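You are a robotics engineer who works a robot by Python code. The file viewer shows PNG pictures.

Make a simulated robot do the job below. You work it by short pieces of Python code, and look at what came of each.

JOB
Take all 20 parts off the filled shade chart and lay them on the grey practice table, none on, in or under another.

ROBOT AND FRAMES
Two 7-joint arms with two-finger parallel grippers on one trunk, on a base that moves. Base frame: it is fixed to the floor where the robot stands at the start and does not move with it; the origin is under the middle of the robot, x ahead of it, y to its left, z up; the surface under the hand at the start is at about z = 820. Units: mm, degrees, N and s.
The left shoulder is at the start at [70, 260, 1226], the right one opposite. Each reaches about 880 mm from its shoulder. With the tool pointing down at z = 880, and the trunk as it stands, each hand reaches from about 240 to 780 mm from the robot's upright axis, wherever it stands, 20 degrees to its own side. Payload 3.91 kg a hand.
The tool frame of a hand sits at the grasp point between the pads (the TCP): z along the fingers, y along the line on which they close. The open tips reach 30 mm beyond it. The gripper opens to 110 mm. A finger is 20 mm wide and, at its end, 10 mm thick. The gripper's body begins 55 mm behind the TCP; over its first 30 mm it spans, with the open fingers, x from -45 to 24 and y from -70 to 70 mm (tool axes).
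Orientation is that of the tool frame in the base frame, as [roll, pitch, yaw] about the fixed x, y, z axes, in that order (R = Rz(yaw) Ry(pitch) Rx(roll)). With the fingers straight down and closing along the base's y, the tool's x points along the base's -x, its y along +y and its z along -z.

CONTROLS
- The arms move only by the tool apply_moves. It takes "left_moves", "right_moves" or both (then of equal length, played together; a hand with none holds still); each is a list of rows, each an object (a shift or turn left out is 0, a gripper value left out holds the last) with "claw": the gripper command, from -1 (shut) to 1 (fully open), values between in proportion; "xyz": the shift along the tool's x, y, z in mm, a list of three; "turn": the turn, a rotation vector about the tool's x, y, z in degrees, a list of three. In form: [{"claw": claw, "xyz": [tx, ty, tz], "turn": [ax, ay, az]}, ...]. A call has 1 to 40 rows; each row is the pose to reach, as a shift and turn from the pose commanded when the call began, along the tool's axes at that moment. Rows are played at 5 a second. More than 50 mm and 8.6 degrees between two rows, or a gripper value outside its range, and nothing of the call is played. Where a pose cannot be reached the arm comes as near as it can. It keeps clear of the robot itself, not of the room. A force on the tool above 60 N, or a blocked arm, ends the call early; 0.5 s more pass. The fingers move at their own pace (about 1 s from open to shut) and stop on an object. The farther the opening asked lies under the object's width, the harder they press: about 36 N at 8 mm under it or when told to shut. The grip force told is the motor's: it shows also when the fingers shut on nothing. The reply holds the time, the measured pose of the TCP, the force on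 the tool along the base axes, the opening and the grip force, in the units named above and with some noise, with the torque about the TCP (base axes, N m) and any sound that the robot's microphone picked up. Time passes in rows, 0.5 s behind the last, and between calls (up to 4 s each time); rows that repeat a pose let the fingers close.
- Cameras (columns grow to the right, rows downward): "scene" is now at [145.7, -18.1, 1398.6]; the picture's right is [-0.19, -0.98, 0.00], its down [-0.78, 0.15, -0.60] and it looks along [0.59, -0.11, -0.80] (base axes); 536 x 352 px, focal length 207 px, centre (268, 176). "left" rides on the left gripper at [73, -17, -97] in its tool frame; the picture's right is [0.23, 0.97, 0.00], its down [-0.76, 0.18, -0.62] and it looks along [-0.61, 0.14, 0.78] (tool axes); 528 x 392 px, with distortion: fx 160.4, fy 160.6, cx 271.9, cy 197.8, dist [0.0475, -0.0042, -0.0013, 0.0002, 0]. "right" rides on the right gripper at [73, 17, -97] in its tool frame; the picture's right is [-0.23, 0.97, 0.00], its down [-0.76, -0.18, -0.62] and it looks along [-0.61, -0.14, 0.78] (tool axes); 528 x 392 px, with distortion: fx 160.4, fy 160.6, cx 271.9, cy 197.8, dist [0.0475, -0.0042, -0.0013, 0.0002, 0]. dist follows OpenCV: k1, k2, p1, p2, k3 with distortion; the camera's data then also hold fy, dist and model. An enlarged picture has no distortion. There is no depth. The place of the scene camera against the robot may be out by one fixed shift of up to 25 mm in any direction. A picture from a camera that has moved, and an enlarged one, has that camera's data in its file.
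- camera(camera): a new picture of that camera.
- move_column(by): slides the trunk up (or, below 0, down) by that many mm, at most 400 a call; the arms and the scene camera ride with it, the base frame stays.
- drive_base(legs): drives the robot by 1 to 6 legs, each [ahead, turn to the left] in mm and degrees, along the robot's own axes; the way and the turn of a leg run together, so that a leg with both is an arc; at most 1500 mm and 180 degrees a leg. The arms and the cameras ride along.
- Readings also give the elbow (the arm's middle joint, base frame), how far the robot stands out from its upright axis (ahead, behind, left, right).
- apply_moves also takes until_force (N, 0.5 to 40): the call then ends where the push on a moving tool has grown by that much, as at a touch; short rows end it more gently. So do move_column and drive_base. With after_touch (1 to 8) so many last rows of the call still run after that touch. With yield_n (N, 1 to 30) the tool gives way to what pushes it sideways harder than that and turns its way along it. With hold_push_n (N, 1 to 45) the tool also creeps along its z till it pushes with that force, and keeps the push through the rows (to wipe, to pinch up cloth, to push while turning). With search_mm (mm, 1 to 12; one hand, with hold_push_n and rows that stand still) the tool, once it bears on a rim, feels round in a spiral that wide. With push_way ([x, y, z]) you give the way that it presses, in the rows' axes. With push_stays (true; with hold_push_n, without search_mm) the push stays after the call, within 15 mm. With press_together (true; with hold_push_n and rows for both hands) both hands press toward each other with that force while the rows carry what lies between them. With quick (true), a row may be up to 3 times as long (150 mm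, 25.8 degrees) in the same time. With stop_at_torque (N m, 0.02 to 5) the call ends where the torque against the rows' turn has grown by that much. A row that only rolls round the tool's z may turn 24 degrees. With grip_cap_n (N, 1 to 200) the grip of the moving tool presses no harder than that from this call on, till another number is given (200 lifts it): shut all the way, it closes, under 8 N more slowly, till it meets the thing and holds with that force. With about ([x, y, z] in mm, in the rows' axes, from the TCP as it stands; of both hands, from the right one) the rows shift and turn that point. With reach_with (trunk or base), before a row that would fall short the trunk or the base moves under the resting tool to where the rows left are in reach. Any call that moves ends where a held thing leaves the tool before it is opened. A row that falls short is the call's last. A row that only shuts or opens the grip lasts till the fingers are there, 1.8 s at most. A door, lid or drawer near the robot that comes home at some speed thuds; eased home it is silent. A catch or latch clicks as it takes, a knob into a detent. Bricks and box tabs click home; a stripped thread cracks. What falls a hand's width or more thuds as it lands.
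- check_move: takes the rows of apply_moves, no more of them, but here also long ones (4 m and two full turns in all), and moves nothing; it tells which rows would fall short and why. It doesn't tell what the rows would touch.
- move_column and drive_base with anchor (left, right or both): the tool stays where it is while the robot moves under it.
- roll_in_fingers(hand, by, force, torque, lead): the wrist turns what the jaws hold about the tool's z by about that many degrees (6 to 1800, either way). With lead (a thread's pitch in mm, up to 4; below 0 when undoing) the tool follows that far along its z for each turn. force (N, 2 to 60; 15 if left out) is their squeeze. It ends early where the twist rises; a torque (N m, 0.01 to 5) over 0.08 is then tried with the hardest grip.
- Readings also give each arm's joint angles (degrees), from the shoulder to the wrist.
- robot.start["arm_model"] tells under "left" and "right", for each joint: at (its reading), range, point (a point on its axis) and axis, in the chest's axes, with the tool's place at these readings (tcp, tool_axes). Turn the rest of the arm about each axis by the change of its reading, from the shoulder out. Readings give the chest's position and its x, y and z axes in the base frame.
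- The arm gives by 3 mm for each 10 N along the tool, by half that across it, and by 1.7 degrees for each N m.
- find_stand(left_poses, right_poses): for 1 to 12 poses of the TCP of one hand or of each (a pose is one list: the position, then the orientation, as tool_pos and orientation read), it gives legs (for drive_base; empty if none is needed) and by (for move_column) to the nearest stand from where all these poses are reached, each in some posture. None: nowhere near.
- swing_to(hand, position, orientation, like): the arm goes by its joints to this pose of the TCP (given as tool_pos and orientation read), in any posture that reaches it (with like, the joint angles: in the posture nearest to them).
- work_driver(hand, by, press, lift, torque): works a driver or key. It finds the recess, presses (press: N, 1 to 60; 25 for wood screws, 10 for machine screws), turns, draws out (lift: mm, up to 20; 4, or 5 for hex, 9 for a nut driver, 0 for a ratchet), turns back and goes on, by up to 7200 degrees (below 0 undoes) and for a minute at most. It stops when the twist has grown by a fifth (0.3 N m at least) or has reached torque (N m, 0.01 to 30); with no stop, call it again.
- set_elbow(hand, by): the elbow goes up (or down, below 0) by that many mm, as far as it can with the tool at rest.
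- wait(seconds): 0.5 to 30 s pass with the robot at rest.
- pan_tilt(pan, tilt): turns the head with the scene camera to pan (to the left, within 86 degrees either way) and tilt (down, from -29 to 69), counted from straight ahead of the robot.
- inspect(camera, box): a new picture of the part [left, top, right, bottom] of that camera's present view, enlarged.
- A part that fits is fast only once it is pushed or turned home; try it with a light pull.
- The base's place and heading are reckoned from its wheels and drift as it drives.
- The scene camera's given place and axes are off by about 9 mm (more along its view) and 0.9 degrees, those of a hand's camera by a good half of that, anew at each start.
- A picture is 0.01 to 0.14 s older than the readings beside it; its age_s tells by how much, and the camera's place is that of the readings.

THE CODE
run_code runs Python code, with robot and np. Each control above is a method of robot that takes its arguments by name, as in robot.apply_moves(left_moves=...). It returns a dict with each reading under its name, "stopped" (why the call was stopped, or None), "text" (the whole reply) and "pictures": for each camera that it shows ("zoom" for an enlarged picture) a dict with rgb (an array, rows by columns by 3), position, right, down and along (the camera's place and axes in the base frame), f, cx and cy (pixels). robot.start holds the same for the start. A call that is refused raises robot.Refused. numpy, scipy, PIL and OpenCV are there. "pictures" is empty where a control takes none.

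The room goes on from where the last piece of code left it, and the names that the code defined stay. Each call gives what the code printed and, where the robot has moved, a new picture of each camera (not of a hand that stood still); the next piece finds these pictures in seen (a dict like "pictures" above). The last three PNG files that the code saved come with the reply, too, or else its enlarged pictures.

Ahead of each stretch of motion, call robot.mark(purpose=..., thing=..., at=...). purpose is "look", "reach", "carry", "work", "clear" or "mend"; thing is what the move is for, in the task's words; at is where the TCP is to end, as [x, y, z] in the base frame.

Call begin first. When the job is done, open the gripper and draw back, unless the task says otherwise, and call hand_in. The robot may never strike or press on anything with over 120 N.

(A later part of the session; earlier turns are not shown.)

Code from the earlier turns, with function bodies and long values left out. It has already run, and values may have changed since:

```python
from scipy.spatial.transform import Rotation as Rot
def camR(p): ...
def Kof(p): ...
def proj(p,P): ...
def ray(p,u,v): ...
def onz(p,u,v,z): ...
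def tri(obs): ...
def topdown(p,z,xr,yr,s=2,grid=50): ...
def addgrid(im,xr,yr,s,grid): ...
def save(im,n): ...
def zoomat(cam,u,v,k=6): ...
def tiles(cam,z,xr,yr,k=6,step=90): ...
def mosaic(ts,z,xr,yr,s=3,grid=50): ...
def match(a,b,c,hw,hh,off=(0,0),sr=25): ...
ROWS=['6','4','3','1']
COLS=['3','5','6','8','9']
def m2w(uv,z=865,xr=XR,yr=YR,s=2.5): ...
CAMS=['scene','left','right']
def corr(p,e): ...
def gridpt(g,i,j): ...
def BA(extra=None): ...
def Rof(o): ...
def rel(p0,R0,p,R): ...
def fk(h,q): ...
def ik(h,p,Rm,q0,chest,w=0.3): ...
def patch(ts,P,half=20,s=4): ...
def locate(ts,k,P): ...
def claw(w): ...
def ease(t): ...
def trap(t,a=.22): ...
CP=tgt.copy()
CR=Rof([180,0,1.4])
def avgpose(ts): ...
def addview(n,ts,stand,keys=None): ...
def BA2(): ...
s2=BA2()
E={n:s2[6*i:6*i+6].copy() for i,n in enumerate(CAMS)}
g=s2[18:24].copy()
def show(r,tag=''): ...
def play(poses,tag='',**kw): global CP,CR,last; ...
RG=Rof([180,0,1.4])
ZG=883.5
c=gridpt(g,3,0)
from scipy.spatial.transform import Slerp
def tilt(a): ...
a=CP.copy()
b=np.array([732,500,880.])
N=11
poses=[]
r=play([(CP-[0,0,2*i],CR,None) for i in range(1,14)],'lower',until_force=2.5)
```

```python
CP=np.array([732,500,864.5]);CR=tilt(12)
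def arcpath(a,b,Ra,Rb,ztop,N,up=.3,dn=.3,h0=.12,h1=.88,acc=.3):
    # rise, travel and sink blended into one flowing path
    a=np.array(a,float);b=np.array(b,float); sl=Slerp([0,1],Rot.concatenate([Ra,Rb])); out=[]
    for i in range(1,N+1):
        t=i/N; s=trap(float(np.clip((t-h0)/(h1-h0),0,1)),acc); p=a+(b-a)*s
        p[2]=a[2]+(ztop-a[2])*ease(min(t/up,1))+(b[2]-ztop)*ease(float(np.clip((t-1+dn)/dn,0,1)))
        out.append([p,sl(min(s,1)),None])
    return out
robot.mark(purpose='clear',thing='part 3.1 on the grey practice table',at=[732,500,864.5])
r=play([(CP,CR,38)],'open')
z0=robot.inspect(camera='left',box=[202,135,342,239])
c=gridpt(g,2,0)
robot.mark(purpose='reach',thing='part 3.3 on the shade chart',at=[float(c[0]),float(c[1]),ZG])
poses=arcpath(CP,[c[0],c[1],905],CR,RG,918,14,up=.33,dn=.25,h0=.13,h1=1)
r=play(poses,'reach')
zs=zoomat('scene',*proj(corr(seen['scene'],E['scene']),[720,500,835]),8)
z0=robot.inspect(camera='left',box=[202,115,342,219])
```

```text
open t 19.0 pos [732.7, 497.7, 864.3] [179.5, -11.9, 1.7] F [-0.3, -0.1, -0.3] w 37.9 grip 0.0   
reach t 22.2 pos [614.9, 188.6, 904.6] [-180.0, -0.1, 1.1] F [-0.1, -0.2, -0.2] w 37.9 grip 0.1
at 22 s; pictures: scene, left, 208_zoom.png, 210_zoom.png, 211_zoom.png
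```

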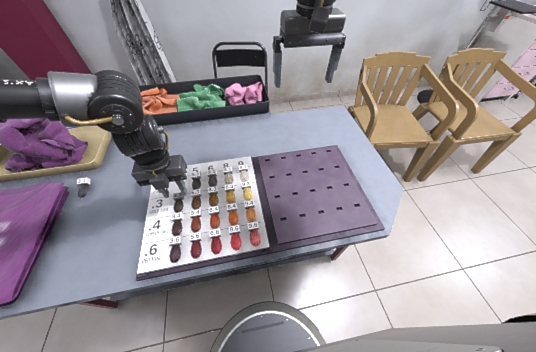

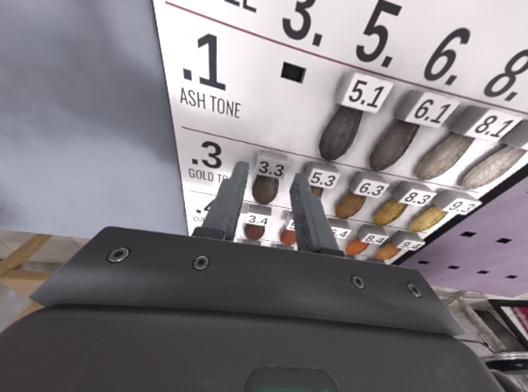

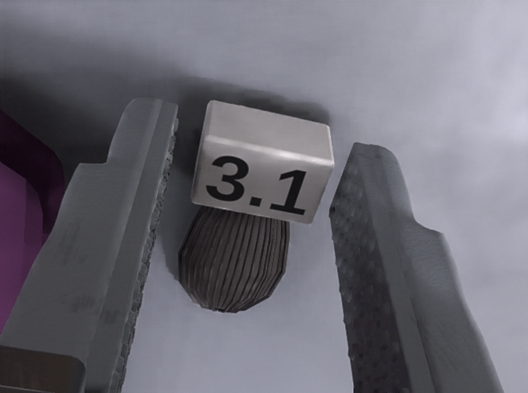

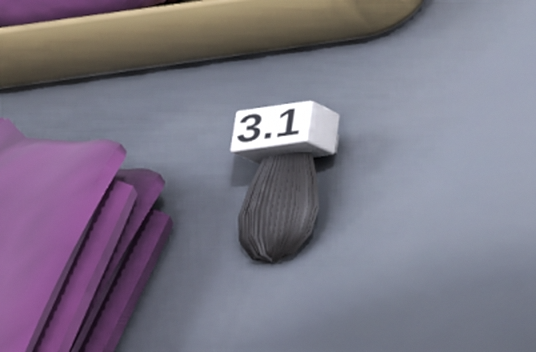

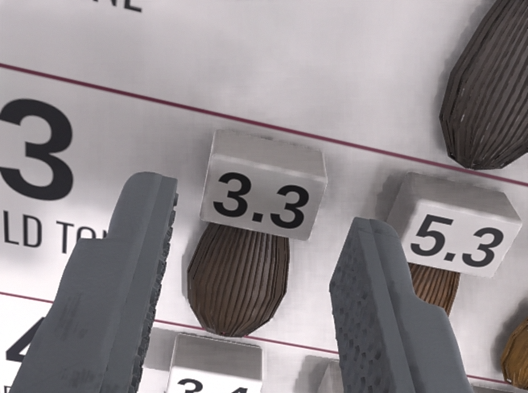

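```python
WO=38; ZP=864.7; TP=14
PX=[477,562,647,732]; PY=[500,455,410,365,320]
def name(k): return 'part %s.%s'%(COLS[k[1]],ROWS[k[0]])
def offset(k):
    # label position against the TCP, from the hand camera where the hand stands
    p=corr(robot.inspect(camera='left',box=[202,115,342,219])['pictures']['zoom'],E['left'])
    W,m=locate([p],k,gridpt(g,*k))
    Rt=Rof(last['left_orientation']); tcp=p['position']-E['left'][:3]@camR(p)-Rt.apply([72.5,-17.4,-97])
    return (W-tcp),m
def carry(k):
    b=np.array([PX[k[0]],PY[k[1]],ZP]); a=CP.copy()
    robot.mark(purpose='carry',thing=name(k)+' off the chart to the grey practice table',at=[float(v) for v in b])
    a2=a+[0,0,13]; d=np.linalg.norm((b-a)[:2]); N=int(np.ceil(d/46/.72))
    poses=[[a+[0,0,4],RG,None],[a2,RG,None],[a+[0,0,26],RG,None]]
    zt=930
    for i in range(1,N+1):
        s=trap(i/N,.28); p=a+(b-a)*s
        p[2]={1:923,N-3:926,N-2:917,N-1:903,N:886}.get(i,zt)
        poses.append([p,tilt(TP*s),None])
    poses+=[[b+[0,0,dz],tilt(TP),None] for dz in (9,3,0)]
    ck=robot.check_move(left_moves=[rel(CP,CR,p,R) for p,R,_ in poses])['text']
    assert 'every row' in ck,ck
    r=play(poses,'carry '+name(k)); assert not r['stopped'] and 25<r['left_width']<29
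def grip(k):
    r=play([(CP,CR,20)],'grip'); assert not r['stopped'] and 25<r['left_width']<29
def release(k):
    robot.mark(purpose='clear',thing=name(k)+' on the grey practice table',at=[float(v) for v in CP])
    r=play([(CP,CR,WO-2)],'open'); assert not r['stopped']
def reach(k,adj=(0,0)):
    c=gridpt(g,*k); b=np.array([c[0]+adj[0],c[1]+adj[1],ZG]); a=CP.copy()
    robot.mark(purpose='reach',thing=name(k)+' on the shade chart',at=[float(v) for v in b])
    d=np.linalg.norm((b-a)[:2]); N=int(np.ceil(d/46/.72))
    poses=[[a+[0,0,8],CR,None],[a+[0,0,24],CR,None]]
    for i in range(1,N+1):
        s=trap(i/N,.28); p=a+(b-a)*s
        p[2]={1:906,2:919,3:926,N-1:924,N:914}.get(i,928)
        poses.append([p,tilt(TP*(1-s)),WO+1.5])
    poses+=[[np.r_[b[:2],z],RG,None] for z in (903,894,887,ZG)]
    ck=robot.check_move(left_moves=[rel(CP,CR,p,R) for p,R,_ in poses])['text']
    assert 'every row' in ck,ck
    r=play(poses,'reach '+name(k)); assert not r['stopped'] and np.linalg.norm(r['left_force'])<5
    o,m=offset(k); print('  offset',o,round(m,2),'cmd',b); assert m>.7 and abs(o[0])<4 and abs(o[1])<3.5
k=(2,0); o,m=offset(k); print(o,m); assert np.abs(o[:2]).max()<2.5
r=play([(np.r_[CP[:2],z],RG,None) for z in (897,888,ZG)],'down'); print(offset(k))
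grip(k); carry(k)
zs=zoomat('scene',*proj(corr(seen['scene'],E['scene']),CP+[0,0,-30]))
```

```text
[  0.95  -0.46 -39.35] 0.93278968334198
down t 23.2 pos [614.2, 189.1, 881.3] [-180.0, -0.1, 1.1] F [-0.4, -0.5, -0.1] w 37.9 grip 0.0   
(array([  0.06,  -0.69, -17.05]), 0.9201112985610962)
grip t 23.9 pos [614.5, 189.1, 881.1] [-180.0, -0.1, 1.1] F [0.0, 0.3, -0.4] w 26.8 grip 29.0   
carry part 3.3 t 27.6 pos [648.0, 499.7, 865.0] [179.6, -13.9, 1.7] F [-0.4, -0.3, -1.1] w 26.8 grip 28.5
at 28 s; pictures: scene, left, 213_zoom.png, 215_zoom.png, 219_zoom.png
```

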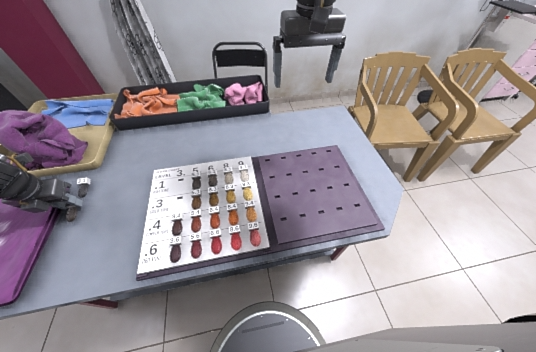

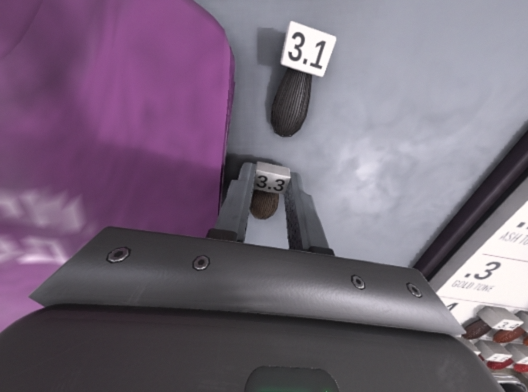

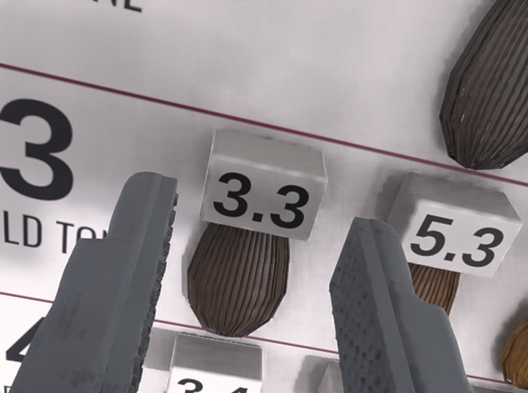

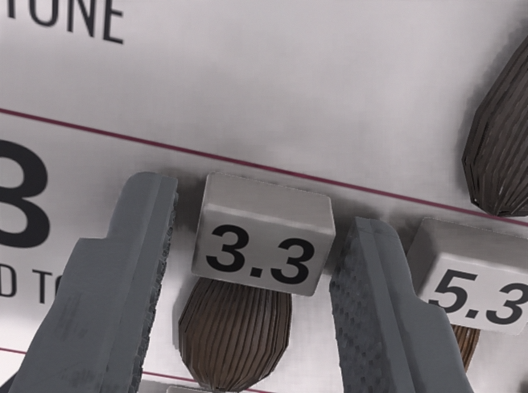

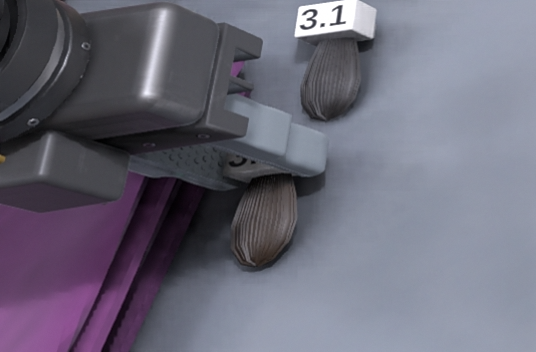

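```python
release((2,0)); reach((1,0)); grip((1,0)); carry((1,0)); release((1,0)); reach((0,0))
zs=robot.inspect(camera='scene',box=[0,150,220,295])
```

```text
open t 28.3 pos [646.7, 500.1, 865.2] [179.6, -13.9, 1.7] F [-0.2, -1.1, -0.3] w 35.8 grip 0.1   
reach part 3.4 t 31.9 pos [547.4, 187.3, 883.4] [179.7, -0.3, 1.5] F [0.4, -0.1, 0.1] w 39.7 grip 0.1   
  offset [ -0.09  -0.96 -17.39] 0.92 cmd [546.51 187.68 883.5 ]
grip t 32.7 pos [546.3, 186.8, 884.5] [179.8, -0.2, 1.5] F [-0.1, -1.3, 0.7] w 26.8 grip 28.8   
carry part 3.4 t 36.3 pos [562.6, 498.6, 864.5] [179.6, -13.8, 1.5] F [-0.2, -0.4, -0.4] w 26.8 grip 28.5   
open t 37.1 pos [562.7, 498.9, 864.2] [179.6, -13.8, 1.5] F [0.6, -0.5, -0.4] w 35.7 grip 0.1   
reach part 3.6 t 40.7 pos [479.5, 185.6, 883.1] [-179.9, 0.0, 1.2] F [0.0, 0.0, 0.1] w 40.0 grip 0.0   
  offset [  0.84   0.3  -19.15] 0.9 cmd [478.4  186.09 883.5 ]
at 41 s; pictures: scene, left, 224_zoom.png, 231_zoom.png, 232_zoom.png
```

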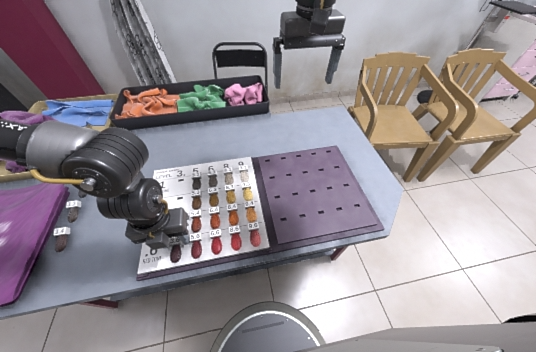

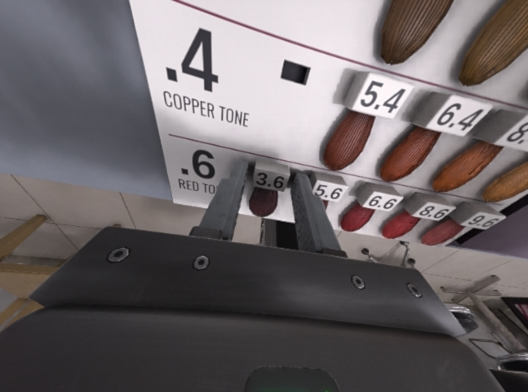

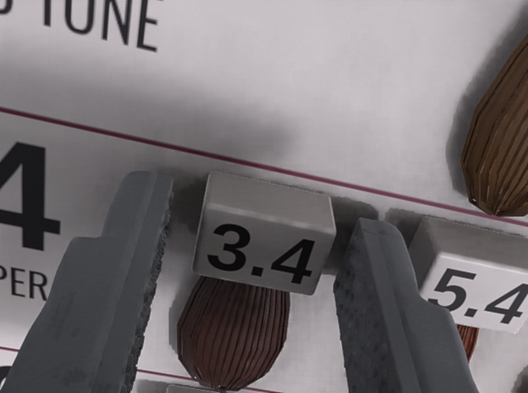

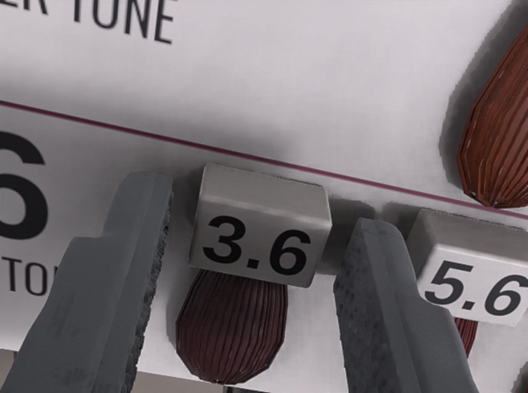

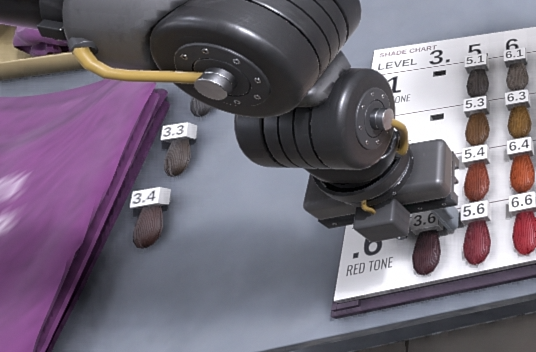

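```python
PY=[500,454.5,409.5,364.5,319.5]
def release(k):
    robot.mark(purpose='clear',thing=name(k)+' on the grey practice table',at=[float(v) for v in CP])
    r=play([(CP,CR,34)],'open'); assert not r['stopped']
grip((0,0)); carry((0,0)); release((0,0)); reach((3,1)); grip((3,1)); carry((3,1))
z0=robot.inspect(camera='left',box=[172,115,342,241])
```

```text
grip t 41.5 pos [479.6, 185.8, 883.0] [-179.8, 0.1, 1.1] F [-0.3, 0.0, -0.1] w 26.9 grip 28.8   
carry part 3.6 t 45.2 pos [475.4, 498.9, 864.7] [179.8, -14.0, 1.3] F [-0.3, 0.3, -0.5] w 26.9 grip 28.6   
open t 45.7 pos [475.9, 499.1, 864.7] [179.8, -14.0, 1.3] F [1.1, -0.1, 0.3] w 33.9 grip 0.1   
reach part 5.1 t 50.0 pos [685.0, 141.2, 884.0] [180.0, -0.1, 1.5] F [-0.6, -0.5, 0.2] w 40.0 grip 0.1   
  offset [  0.01   0.29 -18.15] 0.9 cmd [683.89 140.86 883.5 ]
grip t 50.9 pos [684.8, 141.4, 884.1] [-179.8, -0.3, 1.6] F [1.4, 1.5, -0.4] w 27.3 grip 28.4   
carry part 5.1 t 54.3 pos [732.7, 455.7, 864.4] [179.7, -13.7, 1.3] F [0.1, 0.0, 0.9] w 27.3 grip 28.7
at 54 s; pictures: scene, left, 240_zoom.png, 244_zoom.png
```

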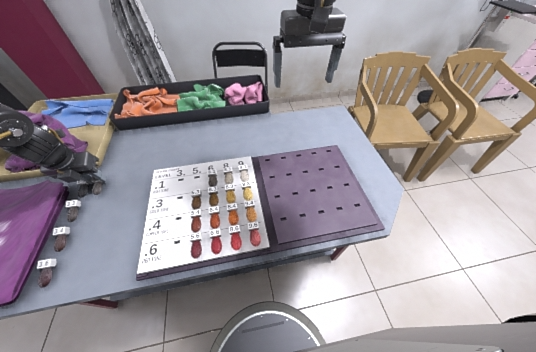

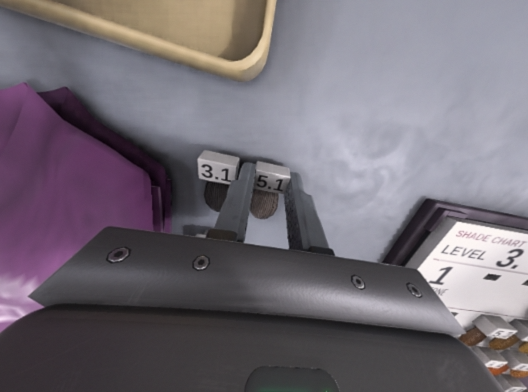

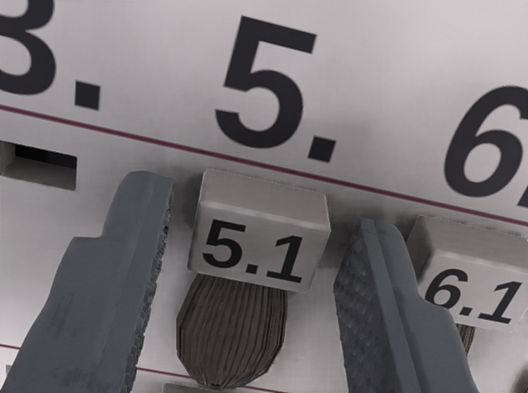

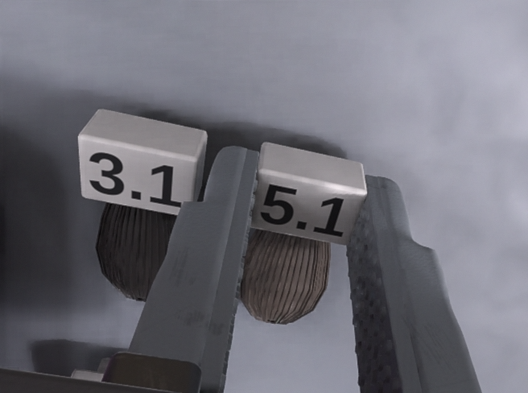

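```python
def release(k):
    robot.mark(purpose='clear',thing=name(k)+' on the grey practice table',at=[float(v) for v in CP])
    r=play([(CP,CR,33)],'open'); assert not r['stopped'] and r['left_width']>31
PY=[500,454,408.5,363,318]
release((3,1))
for k in [(2,1),(1,1),(0,1)]:
    reach(k); grip(k); carry(k); release(k)
reach((3,2))
zs=robot.inspect(camera='scene',box=[0,150,220,295])
```

```text
open t 54.9 pos [732.7, 456.3, 863.1] [179.7, -13.7, 1.3] F [-0.8, 0.0, -0.4] w 32.8 grip 0.1   
reach part 5.3 t 58.6 pos [615.6, 138.3, 885.4] [-179.9, 0.0, 1.4] F [-0.8, 0.6, 0.4] w 40.0 grip 0.1   
  offset [  0.64   0.26 -18.35] 0.92 cmd [615.79 139.27 883.5 ]
grip t 59.5 pos [615.7, 138.8, 885.4] [-179.8, 0.0, 1.4] F [0.0, -0.2, 0.4] w 26.7 grip 28.8   
carry part 5.3 t 63.0 pos [647.9, 452.9, 863.6] [179.5, -13.7, 1.2] F [0.1, -0.4, 0.9] w 26.7 grip 28.8   
open t 63.5 pos [648.1, 453.0, 863.3] [179.5, -13.7, 1.2] F [-0.6, -0.3, 0.7] w 32.8 grip 0.1   
reach part 5.4 t 67.2 pos [549.6, 136.2, 884.4] [-179.8, 0.0, 1.1] F [-1.0, -0.8, 0.7] w 40.0 grip 0.1   
  offset [ -0.25   0.14 -17.72] 0.92 cmd [547.68 137.67 883.5 ]
grip t 68.2 pos [548.8, 136.9, 884.1] [-179.7, 0.0, 1.2] F [0.7, 1.8, 0.5] w 26.7 grip 28.9   
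carry part 5.4 t 71.6 pos [564.0, 454.1, 866.1] [179.8, -13.8, 1.3] F [-0.4, -0.3, -0.5] w 26.7 grip 28.8   
open t 72.4 pos [564.1, 454.1, 866.0] [179.7, -13.8, 1.3] F [-0.4, 0.8, -0.2] w 32.7 grip 0.1   
reach part 5.6 t 76.0 pos [481.0, 134.7, 883.6] [-180.0, 0.1, 1.4] F [0.2, -1.2, -0.9] w 40.0 grip 0.0   
  offset [ -0.45   0.5  -17.61] 0.92 cmd [479.57 136.08 883.5 ]
grip t 76.9 pos [480.5, 135.9, 884.7] [-180.0, 0.0, 1.4] F [0.1, 0.0, 1.1] w 26.9 grip 28.4   
carry part 5.6 t 80.6 pos [477.3, 452.8, 865.2] [179.5, -13.8, 1.3] F [-0.3, -0.1, 0.9] w 26.9 grip 28.8   
open t 81.1 pos [477.6, 452.9, 865.0] [179.5, -13.8, 1.3] F [0.3, -0.2, 0.2] w 33.1 grip 0.0   
reach part 6.1 t 85.2 pos [684.8, 89.8, 882.9] [-179.9, -0.2, 1.5] F [0.0, -0.3, 0.2] w 39.9 grip 0.1   
  offset [  1.     0.63 -16.8 ] 0.9 cmd [685.06  90.85 883.5 ]
at 85 s; pictures: scene, left, 263_zoom.png, 270_zoom.png, 271_zoom.png
```

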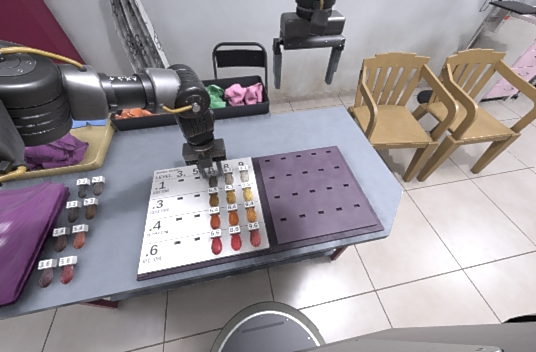

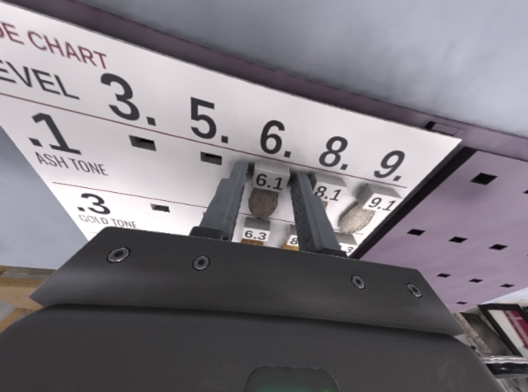

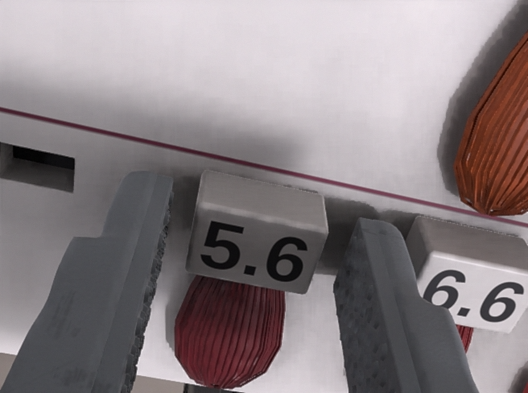

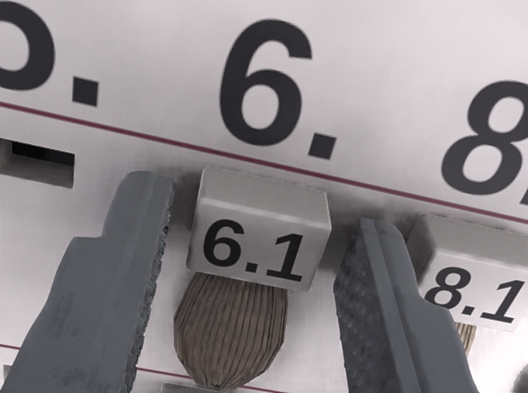

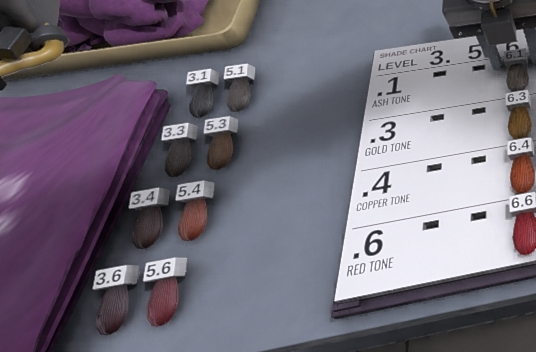

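```python
k=(3,2); grip(k); carry(k); release(k)
for k in [(2,2),(1,2),(0,2)]:
    reach(k,(0,.5)); grip(k); carry(k); release(k)
reach((3,3),(0,.5))
print(last['text'])
zs=robot.inspect(camera='scene',box=[0,150,220,295])
zr=robot.camera(camera='right'); save(zr['pictures']['right']['rgb'],'r.png'); save(zs['pictures']['zoom']['rgb'],'s.png')
```

```text
grip t 86.2 pos [684.0, 90.8, 881.9] [179.7, 0.0, 1.6] F [0.0, 0.1, -0.4] w 26.9 grip 28.7   
carry part 6.1 t 89.7 pos [733.3, 407.5, 864.7] [179.8, -13.8, 1.3] F [0.6, -0.6, -0.8] w 26.9 grip 28.6   
open t 90.5 pos [731.5, 406.9, 864.0] [179.8, -13.8, 1.3] F [-0.5, 0.1, -0.8] w 32.8 grip 0.1   
reach part 6.3 t 94.2 pos [616.9, 87.9, 883.2] [-179.8, 0.0, 1.6] F [-0.4, 0.4, 0.9] w 39.7 grip 0.0   
  offset [ -0.56   0.42 -18.52] 0.93 cmd [616.96  89.76 883.5 ]
grip t 95.1 pos [616.4, 88.4, 883.1] [-179.8, 0.0, 1.6] F [0.1, -0.5, -0.3] w 26.5 grip 28.8   
carry part 6.3 t 98.6 pos [648.5, 408.3, 865.1] [179.6, -14.0, 1.6] F [-0.1, -0.1, -0.5] w 26.5 grip 28.4   
open t 99.4 pos [648.6, 408.2, 864.9] [179.6, -13.9, 1.5] F [0.4, -0.1, 0.3] w 33.2 grip 0.1   
reach part 6.4 t 103.2 pos [548.9, 87.4, 884.0] [179.9, -0.3, 1.4] F [0.7, -0.2, 0.6] w 40.0 grip 0.0   
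  offset [  0.96  -0.75 -18.23] 0.91 cmd [548.85  88.16 883.5 ]
grip t 104.0 pos [549.2, 87.3, 884.1] [179.9, -0.2, 1.4] F [-0.9, -0.6, 0.4] w 27.0 grip 28.4   
carry part 6.4 t 107.5 pos [563.8, 407.5, 865.2] [179.6, -14.2, 1.5] F [0.8, -0.3, -0.1] w 27.0 grip 28.5   
open t 108.3 pos [562.3, 409.2, 864.1] [179.6, -14.2, 1.5] F [0.5, -0.3, 0.3] w 32.9 grip 0.0   
reach part 6.6 t 112.1 pos [481.2, 86.6, 882.5] [180.0, 0.1, 1.6] F [0.1, -0.1, 0.1] w 40.0 grip 0.0   
  offset [ -0.2   -1.41 -18.51] 0.93 cmd [480.74  86.57 883.5 ]
grip t 112.9 pos [481.5, 86.2, 882.6] [179.7, 0.1, 1.7] F [-0.2, -2.1, 0.3] w 26.5 grip 28.3   
carry part 6.6 t 116.6 pos [477.1, 407.1, 865.5] [179.7, -13.9, 1.3] F [-0.5, 0.9, 0.0] w 26.5 grip 28.4   
open t 117.1 pos [477.4, 406.4, 865.1] [179.7, -13.9, 1.3] F [0.2, -0.5, -0.2] w 33.0 grip 0.0   
reach part 8.1 t 121.3 pos [686.7, 39.9, 883.1] [-179.8, -0.2, 1.4] F [-0.4, 0.5, -0.8] w 40.0 grip 0.2   
  offset [ -0.07  -0.23 -18.37] 0.91 cmd [686.23  41.34 883.5 ]
time: 121.3
left_tool_pos: [686.7, 39.9, 883.1]
left_orientation: [-179.8, -0.2, 1.4]
left_force: [-0.4, 0.5, -0.8]
left_torque: [0.0, -0.01, -0.01]
left_width: 40.0
left_grip_force: 0.2
left_joint angles: [92.7, -2.5, -115.2, 64.7, -68.1, 12.8, -19.6]
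left_elbow: [544.5, 215.8, 1229.3]
right_tool_pos: [690.6, -171.3, 1159.1]
right_orientation: [180.0, 0.0, -179.9]
right_force: [0.0, -0.1, 0.8]
right_torque: [0.0, -0.02, 0.0]
right_width: 109.8
right_grip_force: 0.0
right_joint angles: [122.8, 12.7, -114.8, 73.6, -84.0, 35.2, 145.7]
right_elbow: [493.9, -315.4, 1415.6]
left joints allow a turn about the tool's z of: [170.0, -200.0]
trunk travel left (down, up): [-733.0, 207.0]
robot x, y, heading: [100.1, 2.1, 0.3]
stands out: [687.0, 284.0, 324.0, 397.0]
chest position: [98.9, -0.4, 1223.1]
chest axes: [[1.0, 0.0014, -0.0003], [-0.0014, 1.0, -0.0001], [0.0003, 0.0001, 1.0]]
head pan, tilt: [-10.8, 52.8]
at 121 s; pictures: scene, left, r.png, s.png
```

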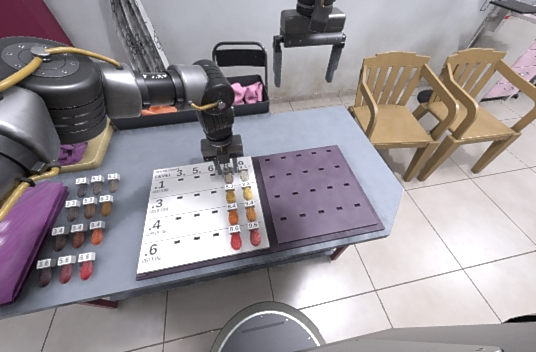

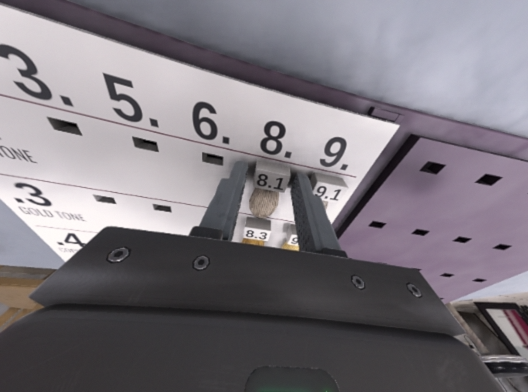

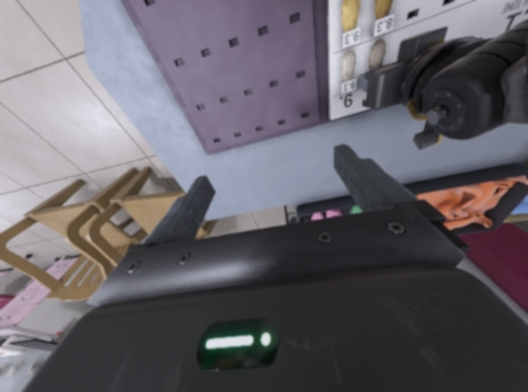

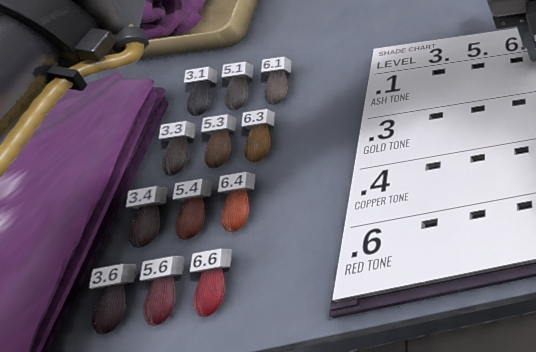

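```python
edge=[]
def edgepic(): edge.append(corr(robot.inspect(camera='left',box=[200,60,460,253])['pictures']['zoom'],E['left']))
k=(3,3); grip(k); carry(k); edgepic(); release(k)
for k in [(2,3),(1,3),(0,3)]:
    reach(k); grip(k); carry(k); edgepic(); release(k)
reach((3,4))
zs=robot.inspect(camera='scene',box=[0,150,220,295])
save(np.vstack([mosaic([e],828,(x-45,x+55),(240,440),3,20) for e,x in zip([edge[0],edge[2],edge[3]],[732,562,477])]),'e.png'); save(zs['pictures']['zoom']['rgb'],'s.png')
```

```text
grip t 122.0 pos [687.0, 39.7, 882.9] [-179.8, -0.1, 1.4] F [-0.7, -0.6, 0.5] w 26.8 grip 28.8   
carry part 8.1 t 125.5 pos [733.3, 361.8, 864.5] [179.9, -13.9, 1.4] F [0.1, 0.3, 0.6] w 26.8 grip 28.5   
open t 126.0 pos [733.4, 361.7, 864.1] [179.9, -13.9, 1.4] F [0.9, -0.3, -0.1] w 32.7 grip 0.1   
reach part 8.3 t 129.7 pos [618.9, 38.9, 883.3] [-180.0, 0.1, 1.1] F [0.5, 0.1, 0.4] w 39.8 grip 0.1   
  offset [  1.06   0.44 -18.01] 0.92 cmd [618.13  39.25 883.5 ]
grip t 130.6 pos [618.9, 38.9, 883.2] [-180.0, 0.0, 1.1] F [3.0, -0.8, 1.4] w 26.9 grip 29.0   
carry part 8.3 t 134.1 pos [649.1, 362.6, 865.2] [179.6, -14.0, 1.6] F [0.6, 0.6, -1.3] w 26.9 grip 28.7   
open t 134.9 pos [649.2, 362.6, 865.0] [179.6, -13.9, 1.6] F [0.3, 0.0, -0.9] w 32.7 grip 0.1   
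reach part 8.4 t 138.6 pos [551.5, 36.1, 882.6] [-179.8, 0.1, 1.4] F [-0.3, 0.4, 0.3] w 39.9 grip 0.0   
  offset [ -0.84   0.35 -18.05] 0.94 cmd [550.02  37.65 883.5 ]
grip t 139.7 pos [550.2, 37.5, 883.9] [-179.8, 0.1, 1.4] F [0.3, 0.6, -0.4] w 26.8 grip 29.1   
carry part 8.4 t 143.3 pos [562.7, 360.8, 865.5] [179.6, -13.8, 1.7] F [-1.0, 0.7, -0.2] w 26.8 grip 28.3   
open t 144.1 pos [562.4, 360.9, 865.4] [179.6, -13.8, 1.6] F [0.7, 0.6, 0.6] w 32.8 grip 0.1   
reach part 8.6 t 147.8 pos [483.0, 35.3, 883.6] [-179.8, 0.1, 1.5] F [0.9, -0.6, 1.1] w 39.7 grip 0.1   
  offset [ -0.85   0.1  -19.45] 0.92 cmd [481.92  36.06 883.5 ]
grip t 148.7 pos [483.3, 35.6, 883.8] [-179.9, 0.2, 1.4] F [-0.4, -0.5, -0.3] w 26.9 grip 28.6   
carry part 8.6 t 152.1 pos [475.9, 361.8, 865.3] [179.6, -13.7, 1.3] F [-0.3, 0.8, -0.4] w 26.9 grip 28.3   
open t 153.1 pos [476.2, 361.9, 865.3] [179.6, -13.7, 1.7] F [-0.6, -0.7, -1.2] w 32.7 grip 0.0   
reach part 9.1 t 157.3 pos [687.6, -10.8, 882.8] [179.8, 0.0, 1.5] F [0.9, 0.0, 0.3] w 39.7 grip 0.0   
  offset [  0.91   1.36 -16.94] 0.91 cmd [687.4   -9.17 883.5 ]
at 157 s; pictures: scene, left, e.png, s.png
```

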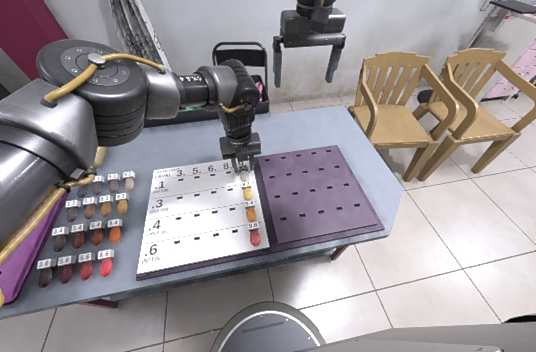

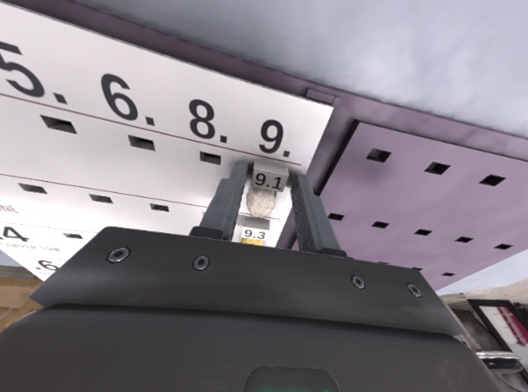

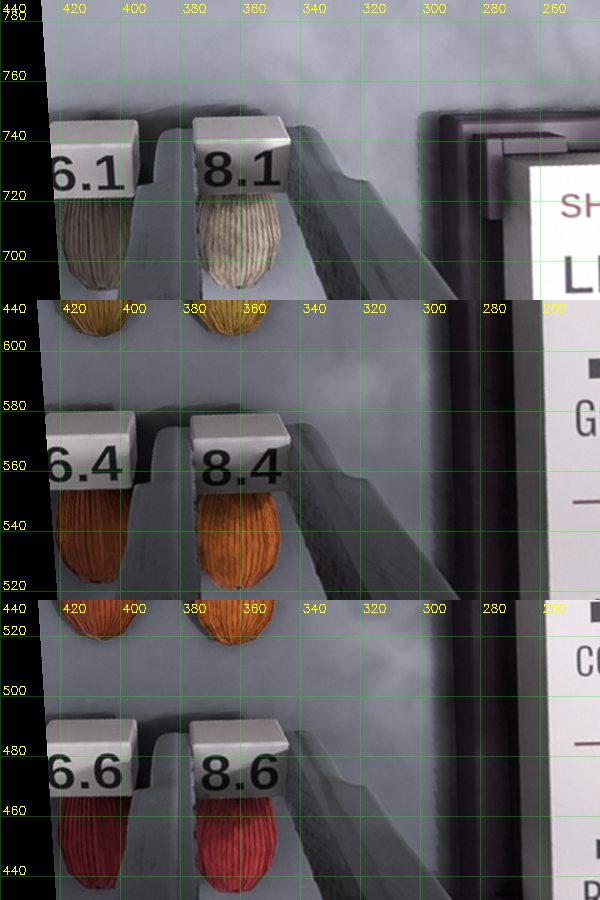

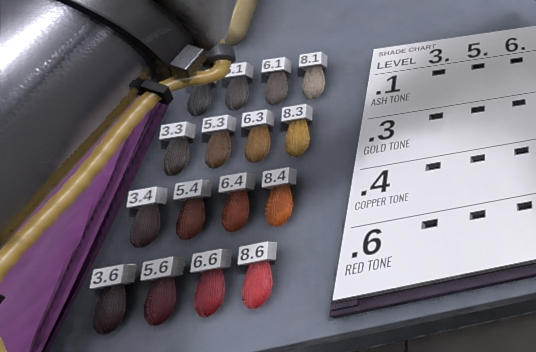

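```python
k=(3,4); grip(k); carry(k); edgepic(); assert np.linalg.norm(last['left_force'])<5; release(k)
for k in [(2,4),(1,4),(0,4)]:
    reach(k); grip(k); carry(k); edgepic(); release(k)
```

```text
grip t 158.2 pos [688.1, -9.7, 882.3] [-179.9, 0.0, 1.7] F [-0.4, 3.2, 0.8] w 27.1 grip 28.8   
carry part 9.1 t 161.7 pos [731.9, 317.4, 864.4] [179.7, -13.8, 1.4] F [-0.1, -0.8, -0.4] w 27.1 grip 28.4   
open t 162.3 pos [732.3, 317.3, 864.2] [179.7, -13.8, 1.4] F [0.0, 0.1, 0.0] w 33.0 grip 0.1   
reach part 9.3 t 166.1 pos [620.0, -12.7, 883.3] [179.9, -0.1, 1.6] F [-0.2, 0.1, 0.7] w 40.0 grip 0.1   
  offset [ -0.26   2.14 -17.88] 0.92 cmd [619.3  -10.76 883.5 ]
grip t 167.0 pos [620.9, -11.7, 884.0] [-179.8, 0.0, 1.6] F [0.3, 2.7, 0.4] w 26.8 grip 28.8   
carry part 9.3 t 170.6 pos [646.9, 317.3, 864.4] [179.9, -13.9, 1.2] F [0.0, -0.4, -0.1] w 26.8 grip 28.4   
open t 171.3 pos [647.1, 317.4, 864.0] [179.8, -13.9, 1.2] F [-0.6, -0.3, 0.0] w 33.1 grip 0.1   
reach part 9.4 t 175.2 pos [551.2, -14.6, 883.5] [179.8, 0.0, 1.4] F [-2.0, -0.8, -0.7] w 39.9 grip 0.0   
  offset [ -0.17   1.43 -18.24] 0.92 cmd [551.19 -12.36 883.5 ]
grip t 175.9 pos [552.0, -13.5, 882.7] [180.0, 0.0, 1.5] F [-0.5, 2.1, 0.3] w 26.9 grip 28.0   
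carry part 9.4 t 179.4 pos [563.0, 316.8, 863.9] [180.0, -13.9, 1.3] F [0.0, 0.0, -0.6] w 26.9 grip 28.1   
open t 180.2 pos [563.0, 317.0, 863.8] [179.3, -13.9, 1.2] F [0.6, -0.4, 0.4] w 32.9 grip 0.0   
reach part 9.6 t 183.9 pos [484.6, -14.6, 883.8] [180.0, 0.0, 1.5] F [-0.5, 0.0, -0.6] w 40.0 grip 0.1   
  offset [ -0.32   0.6  -18.48] 0.92 cmd [483.09 -13.95 883.5 ]
grip t 184.8 pos [484.1, -14.3, 883.4] [-179.9, -0.1, 1.5] F [0.3, 3.0, 0.7] w 26.8 grip 28.9   
carry part 9.6 t 188.7 pos [476.7, 319.1, 865.7] [179.7, -13.9, 1.4] F [-0.4, 0.5, 1.4] w 26.8 grip 28.3   
open t 189.2 pos [476.8, 319.1, 865.5] [179.7, -14.0, 1.4] F [0.3, 0.5, -0.9] w 33.0 grip 0.0
at 189 s; pictures: scene, left, 357_zoom.png, 361_zoom.png, 365_zoom.png
```

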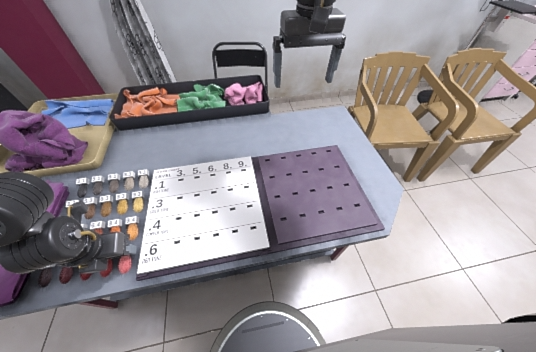

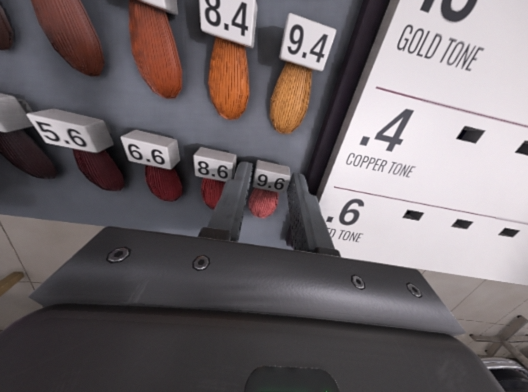

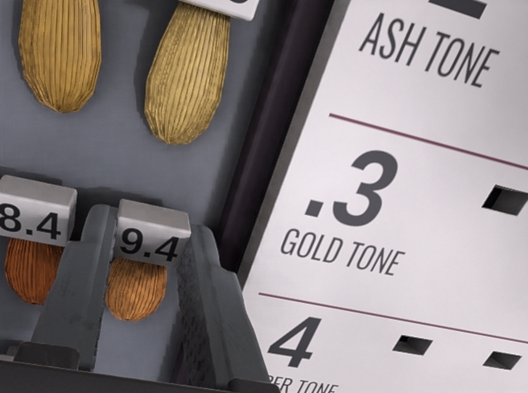

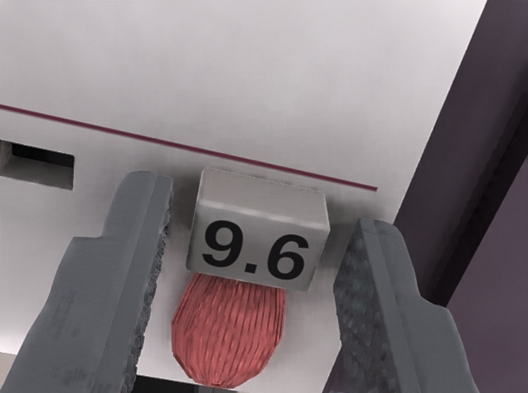

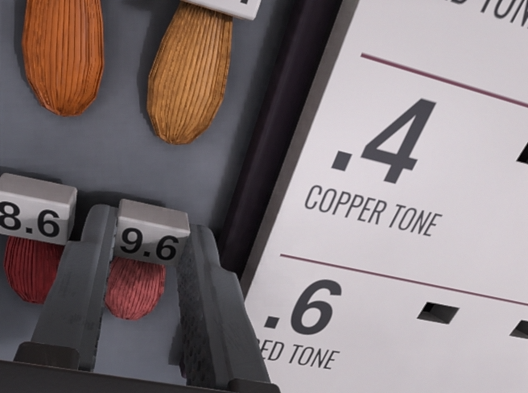

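```python
a=CP.copy(); b=np.array([600,360,1130.])
robot.mark(purpose='clear',thing='the 20 parts on the grey practice table',at=[float(v) for v in b])
poses=[[a+[0,0,8],CR,None],[a+[0,0,24],CR,None],[a+[0,0,50],CR,None]]
N=9
for i in range(1,N+1):
    t=i/N; s=ease(t); p=a+(b-a)*s; p[2]=a[2]+50+(b[2]-a[2]-50)*np.sin(t*np.pi/2)
    poses.append([p,tilt(TP*(1-s)),110])
ck=robot.check_move(left_moves=[rel(CP,CR,p,R) for p,R,_ in poses])['text']; print(ck); assert 'every row' in ck
r=play(poses,'clear')
xr,yr=(370,800),(-70,580)
TF=tiles('scene',835,xr,yr,5,110)
save(mosaic([corr(t,E['scene']) for t in TF],835,xr,yr,2,100),'final.png')
```

```text
every row is in reach
clear t 192.1 pos [600.7, 359.7, 1130.3] [179.8, 0.3, 1.3] F [0.1, 0.0, -0.6] w 109.7 grip 0.0
at 192 s; pictures: scene, left, final.png
```

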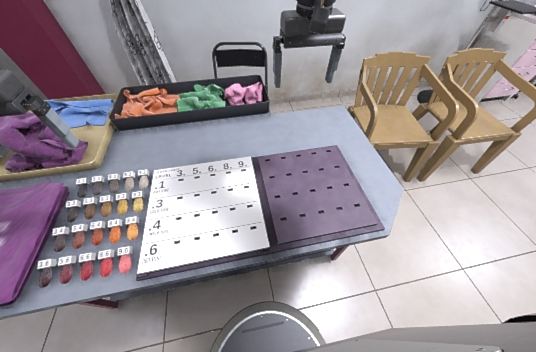

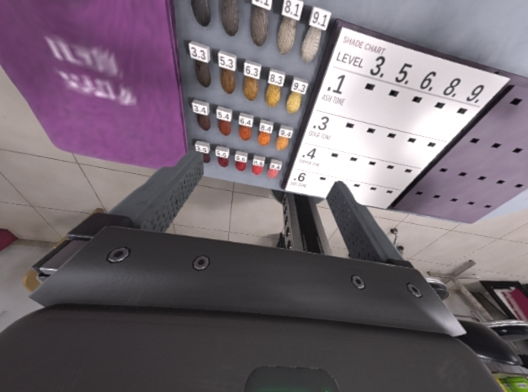

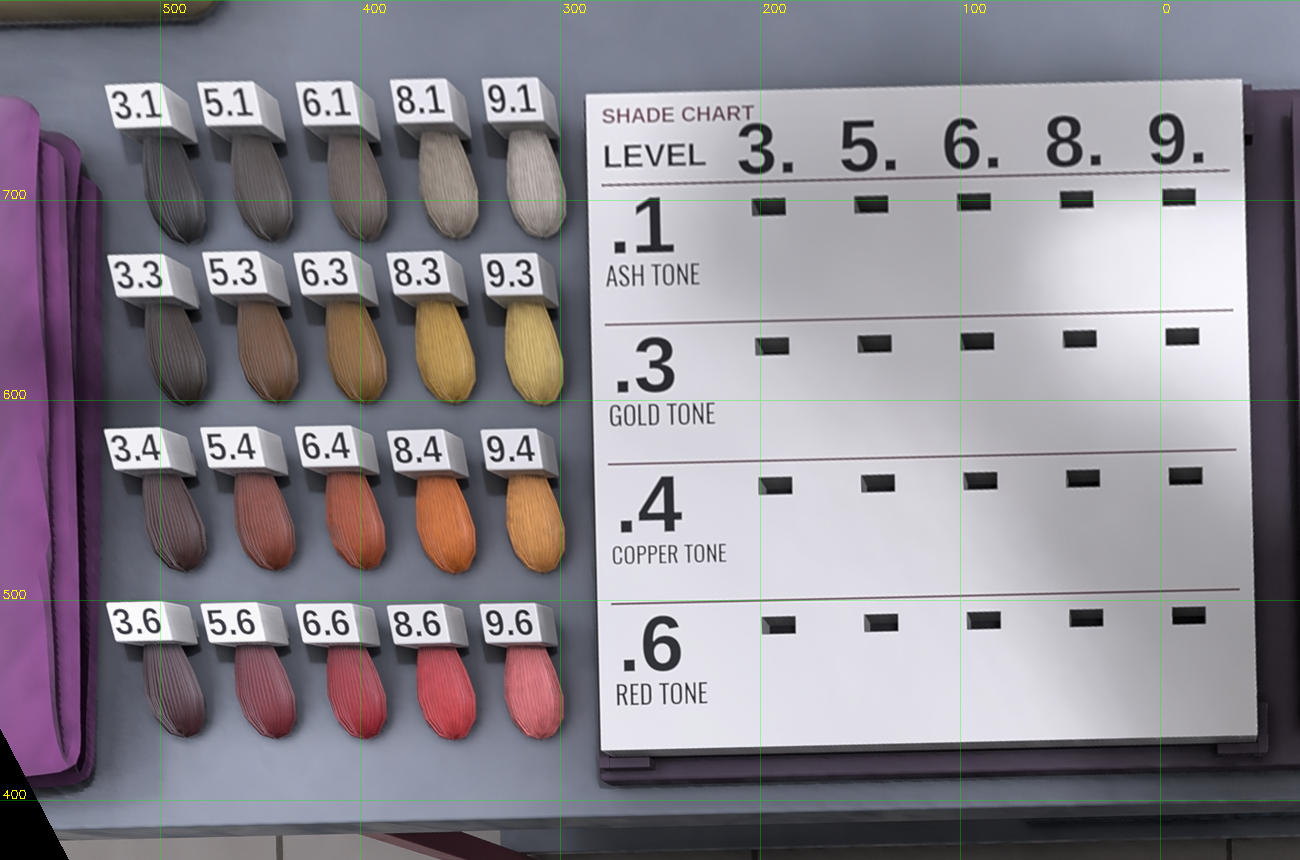

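```python
xr,yr=(380,740),(250,570)
TH=tiles('left',830,xr,yr,3,110)
save(mosaic([corr(t,E['left']) for t in TH],830,xr,yr,2.2,100),'final2.png')
```

```text
at 192 s; pictures: final2.png
```

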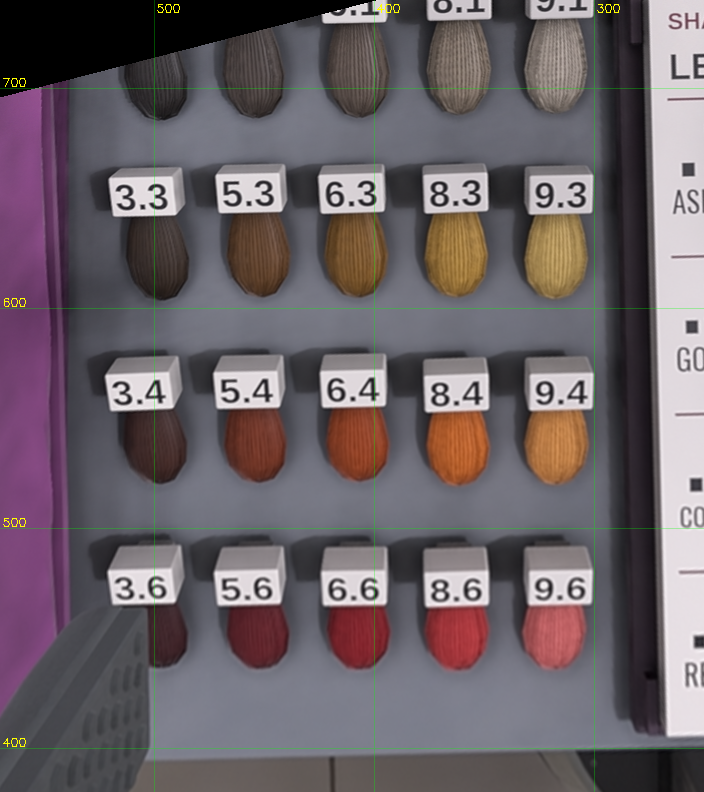

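Request:
hand_in()

```text
Handed in.
```

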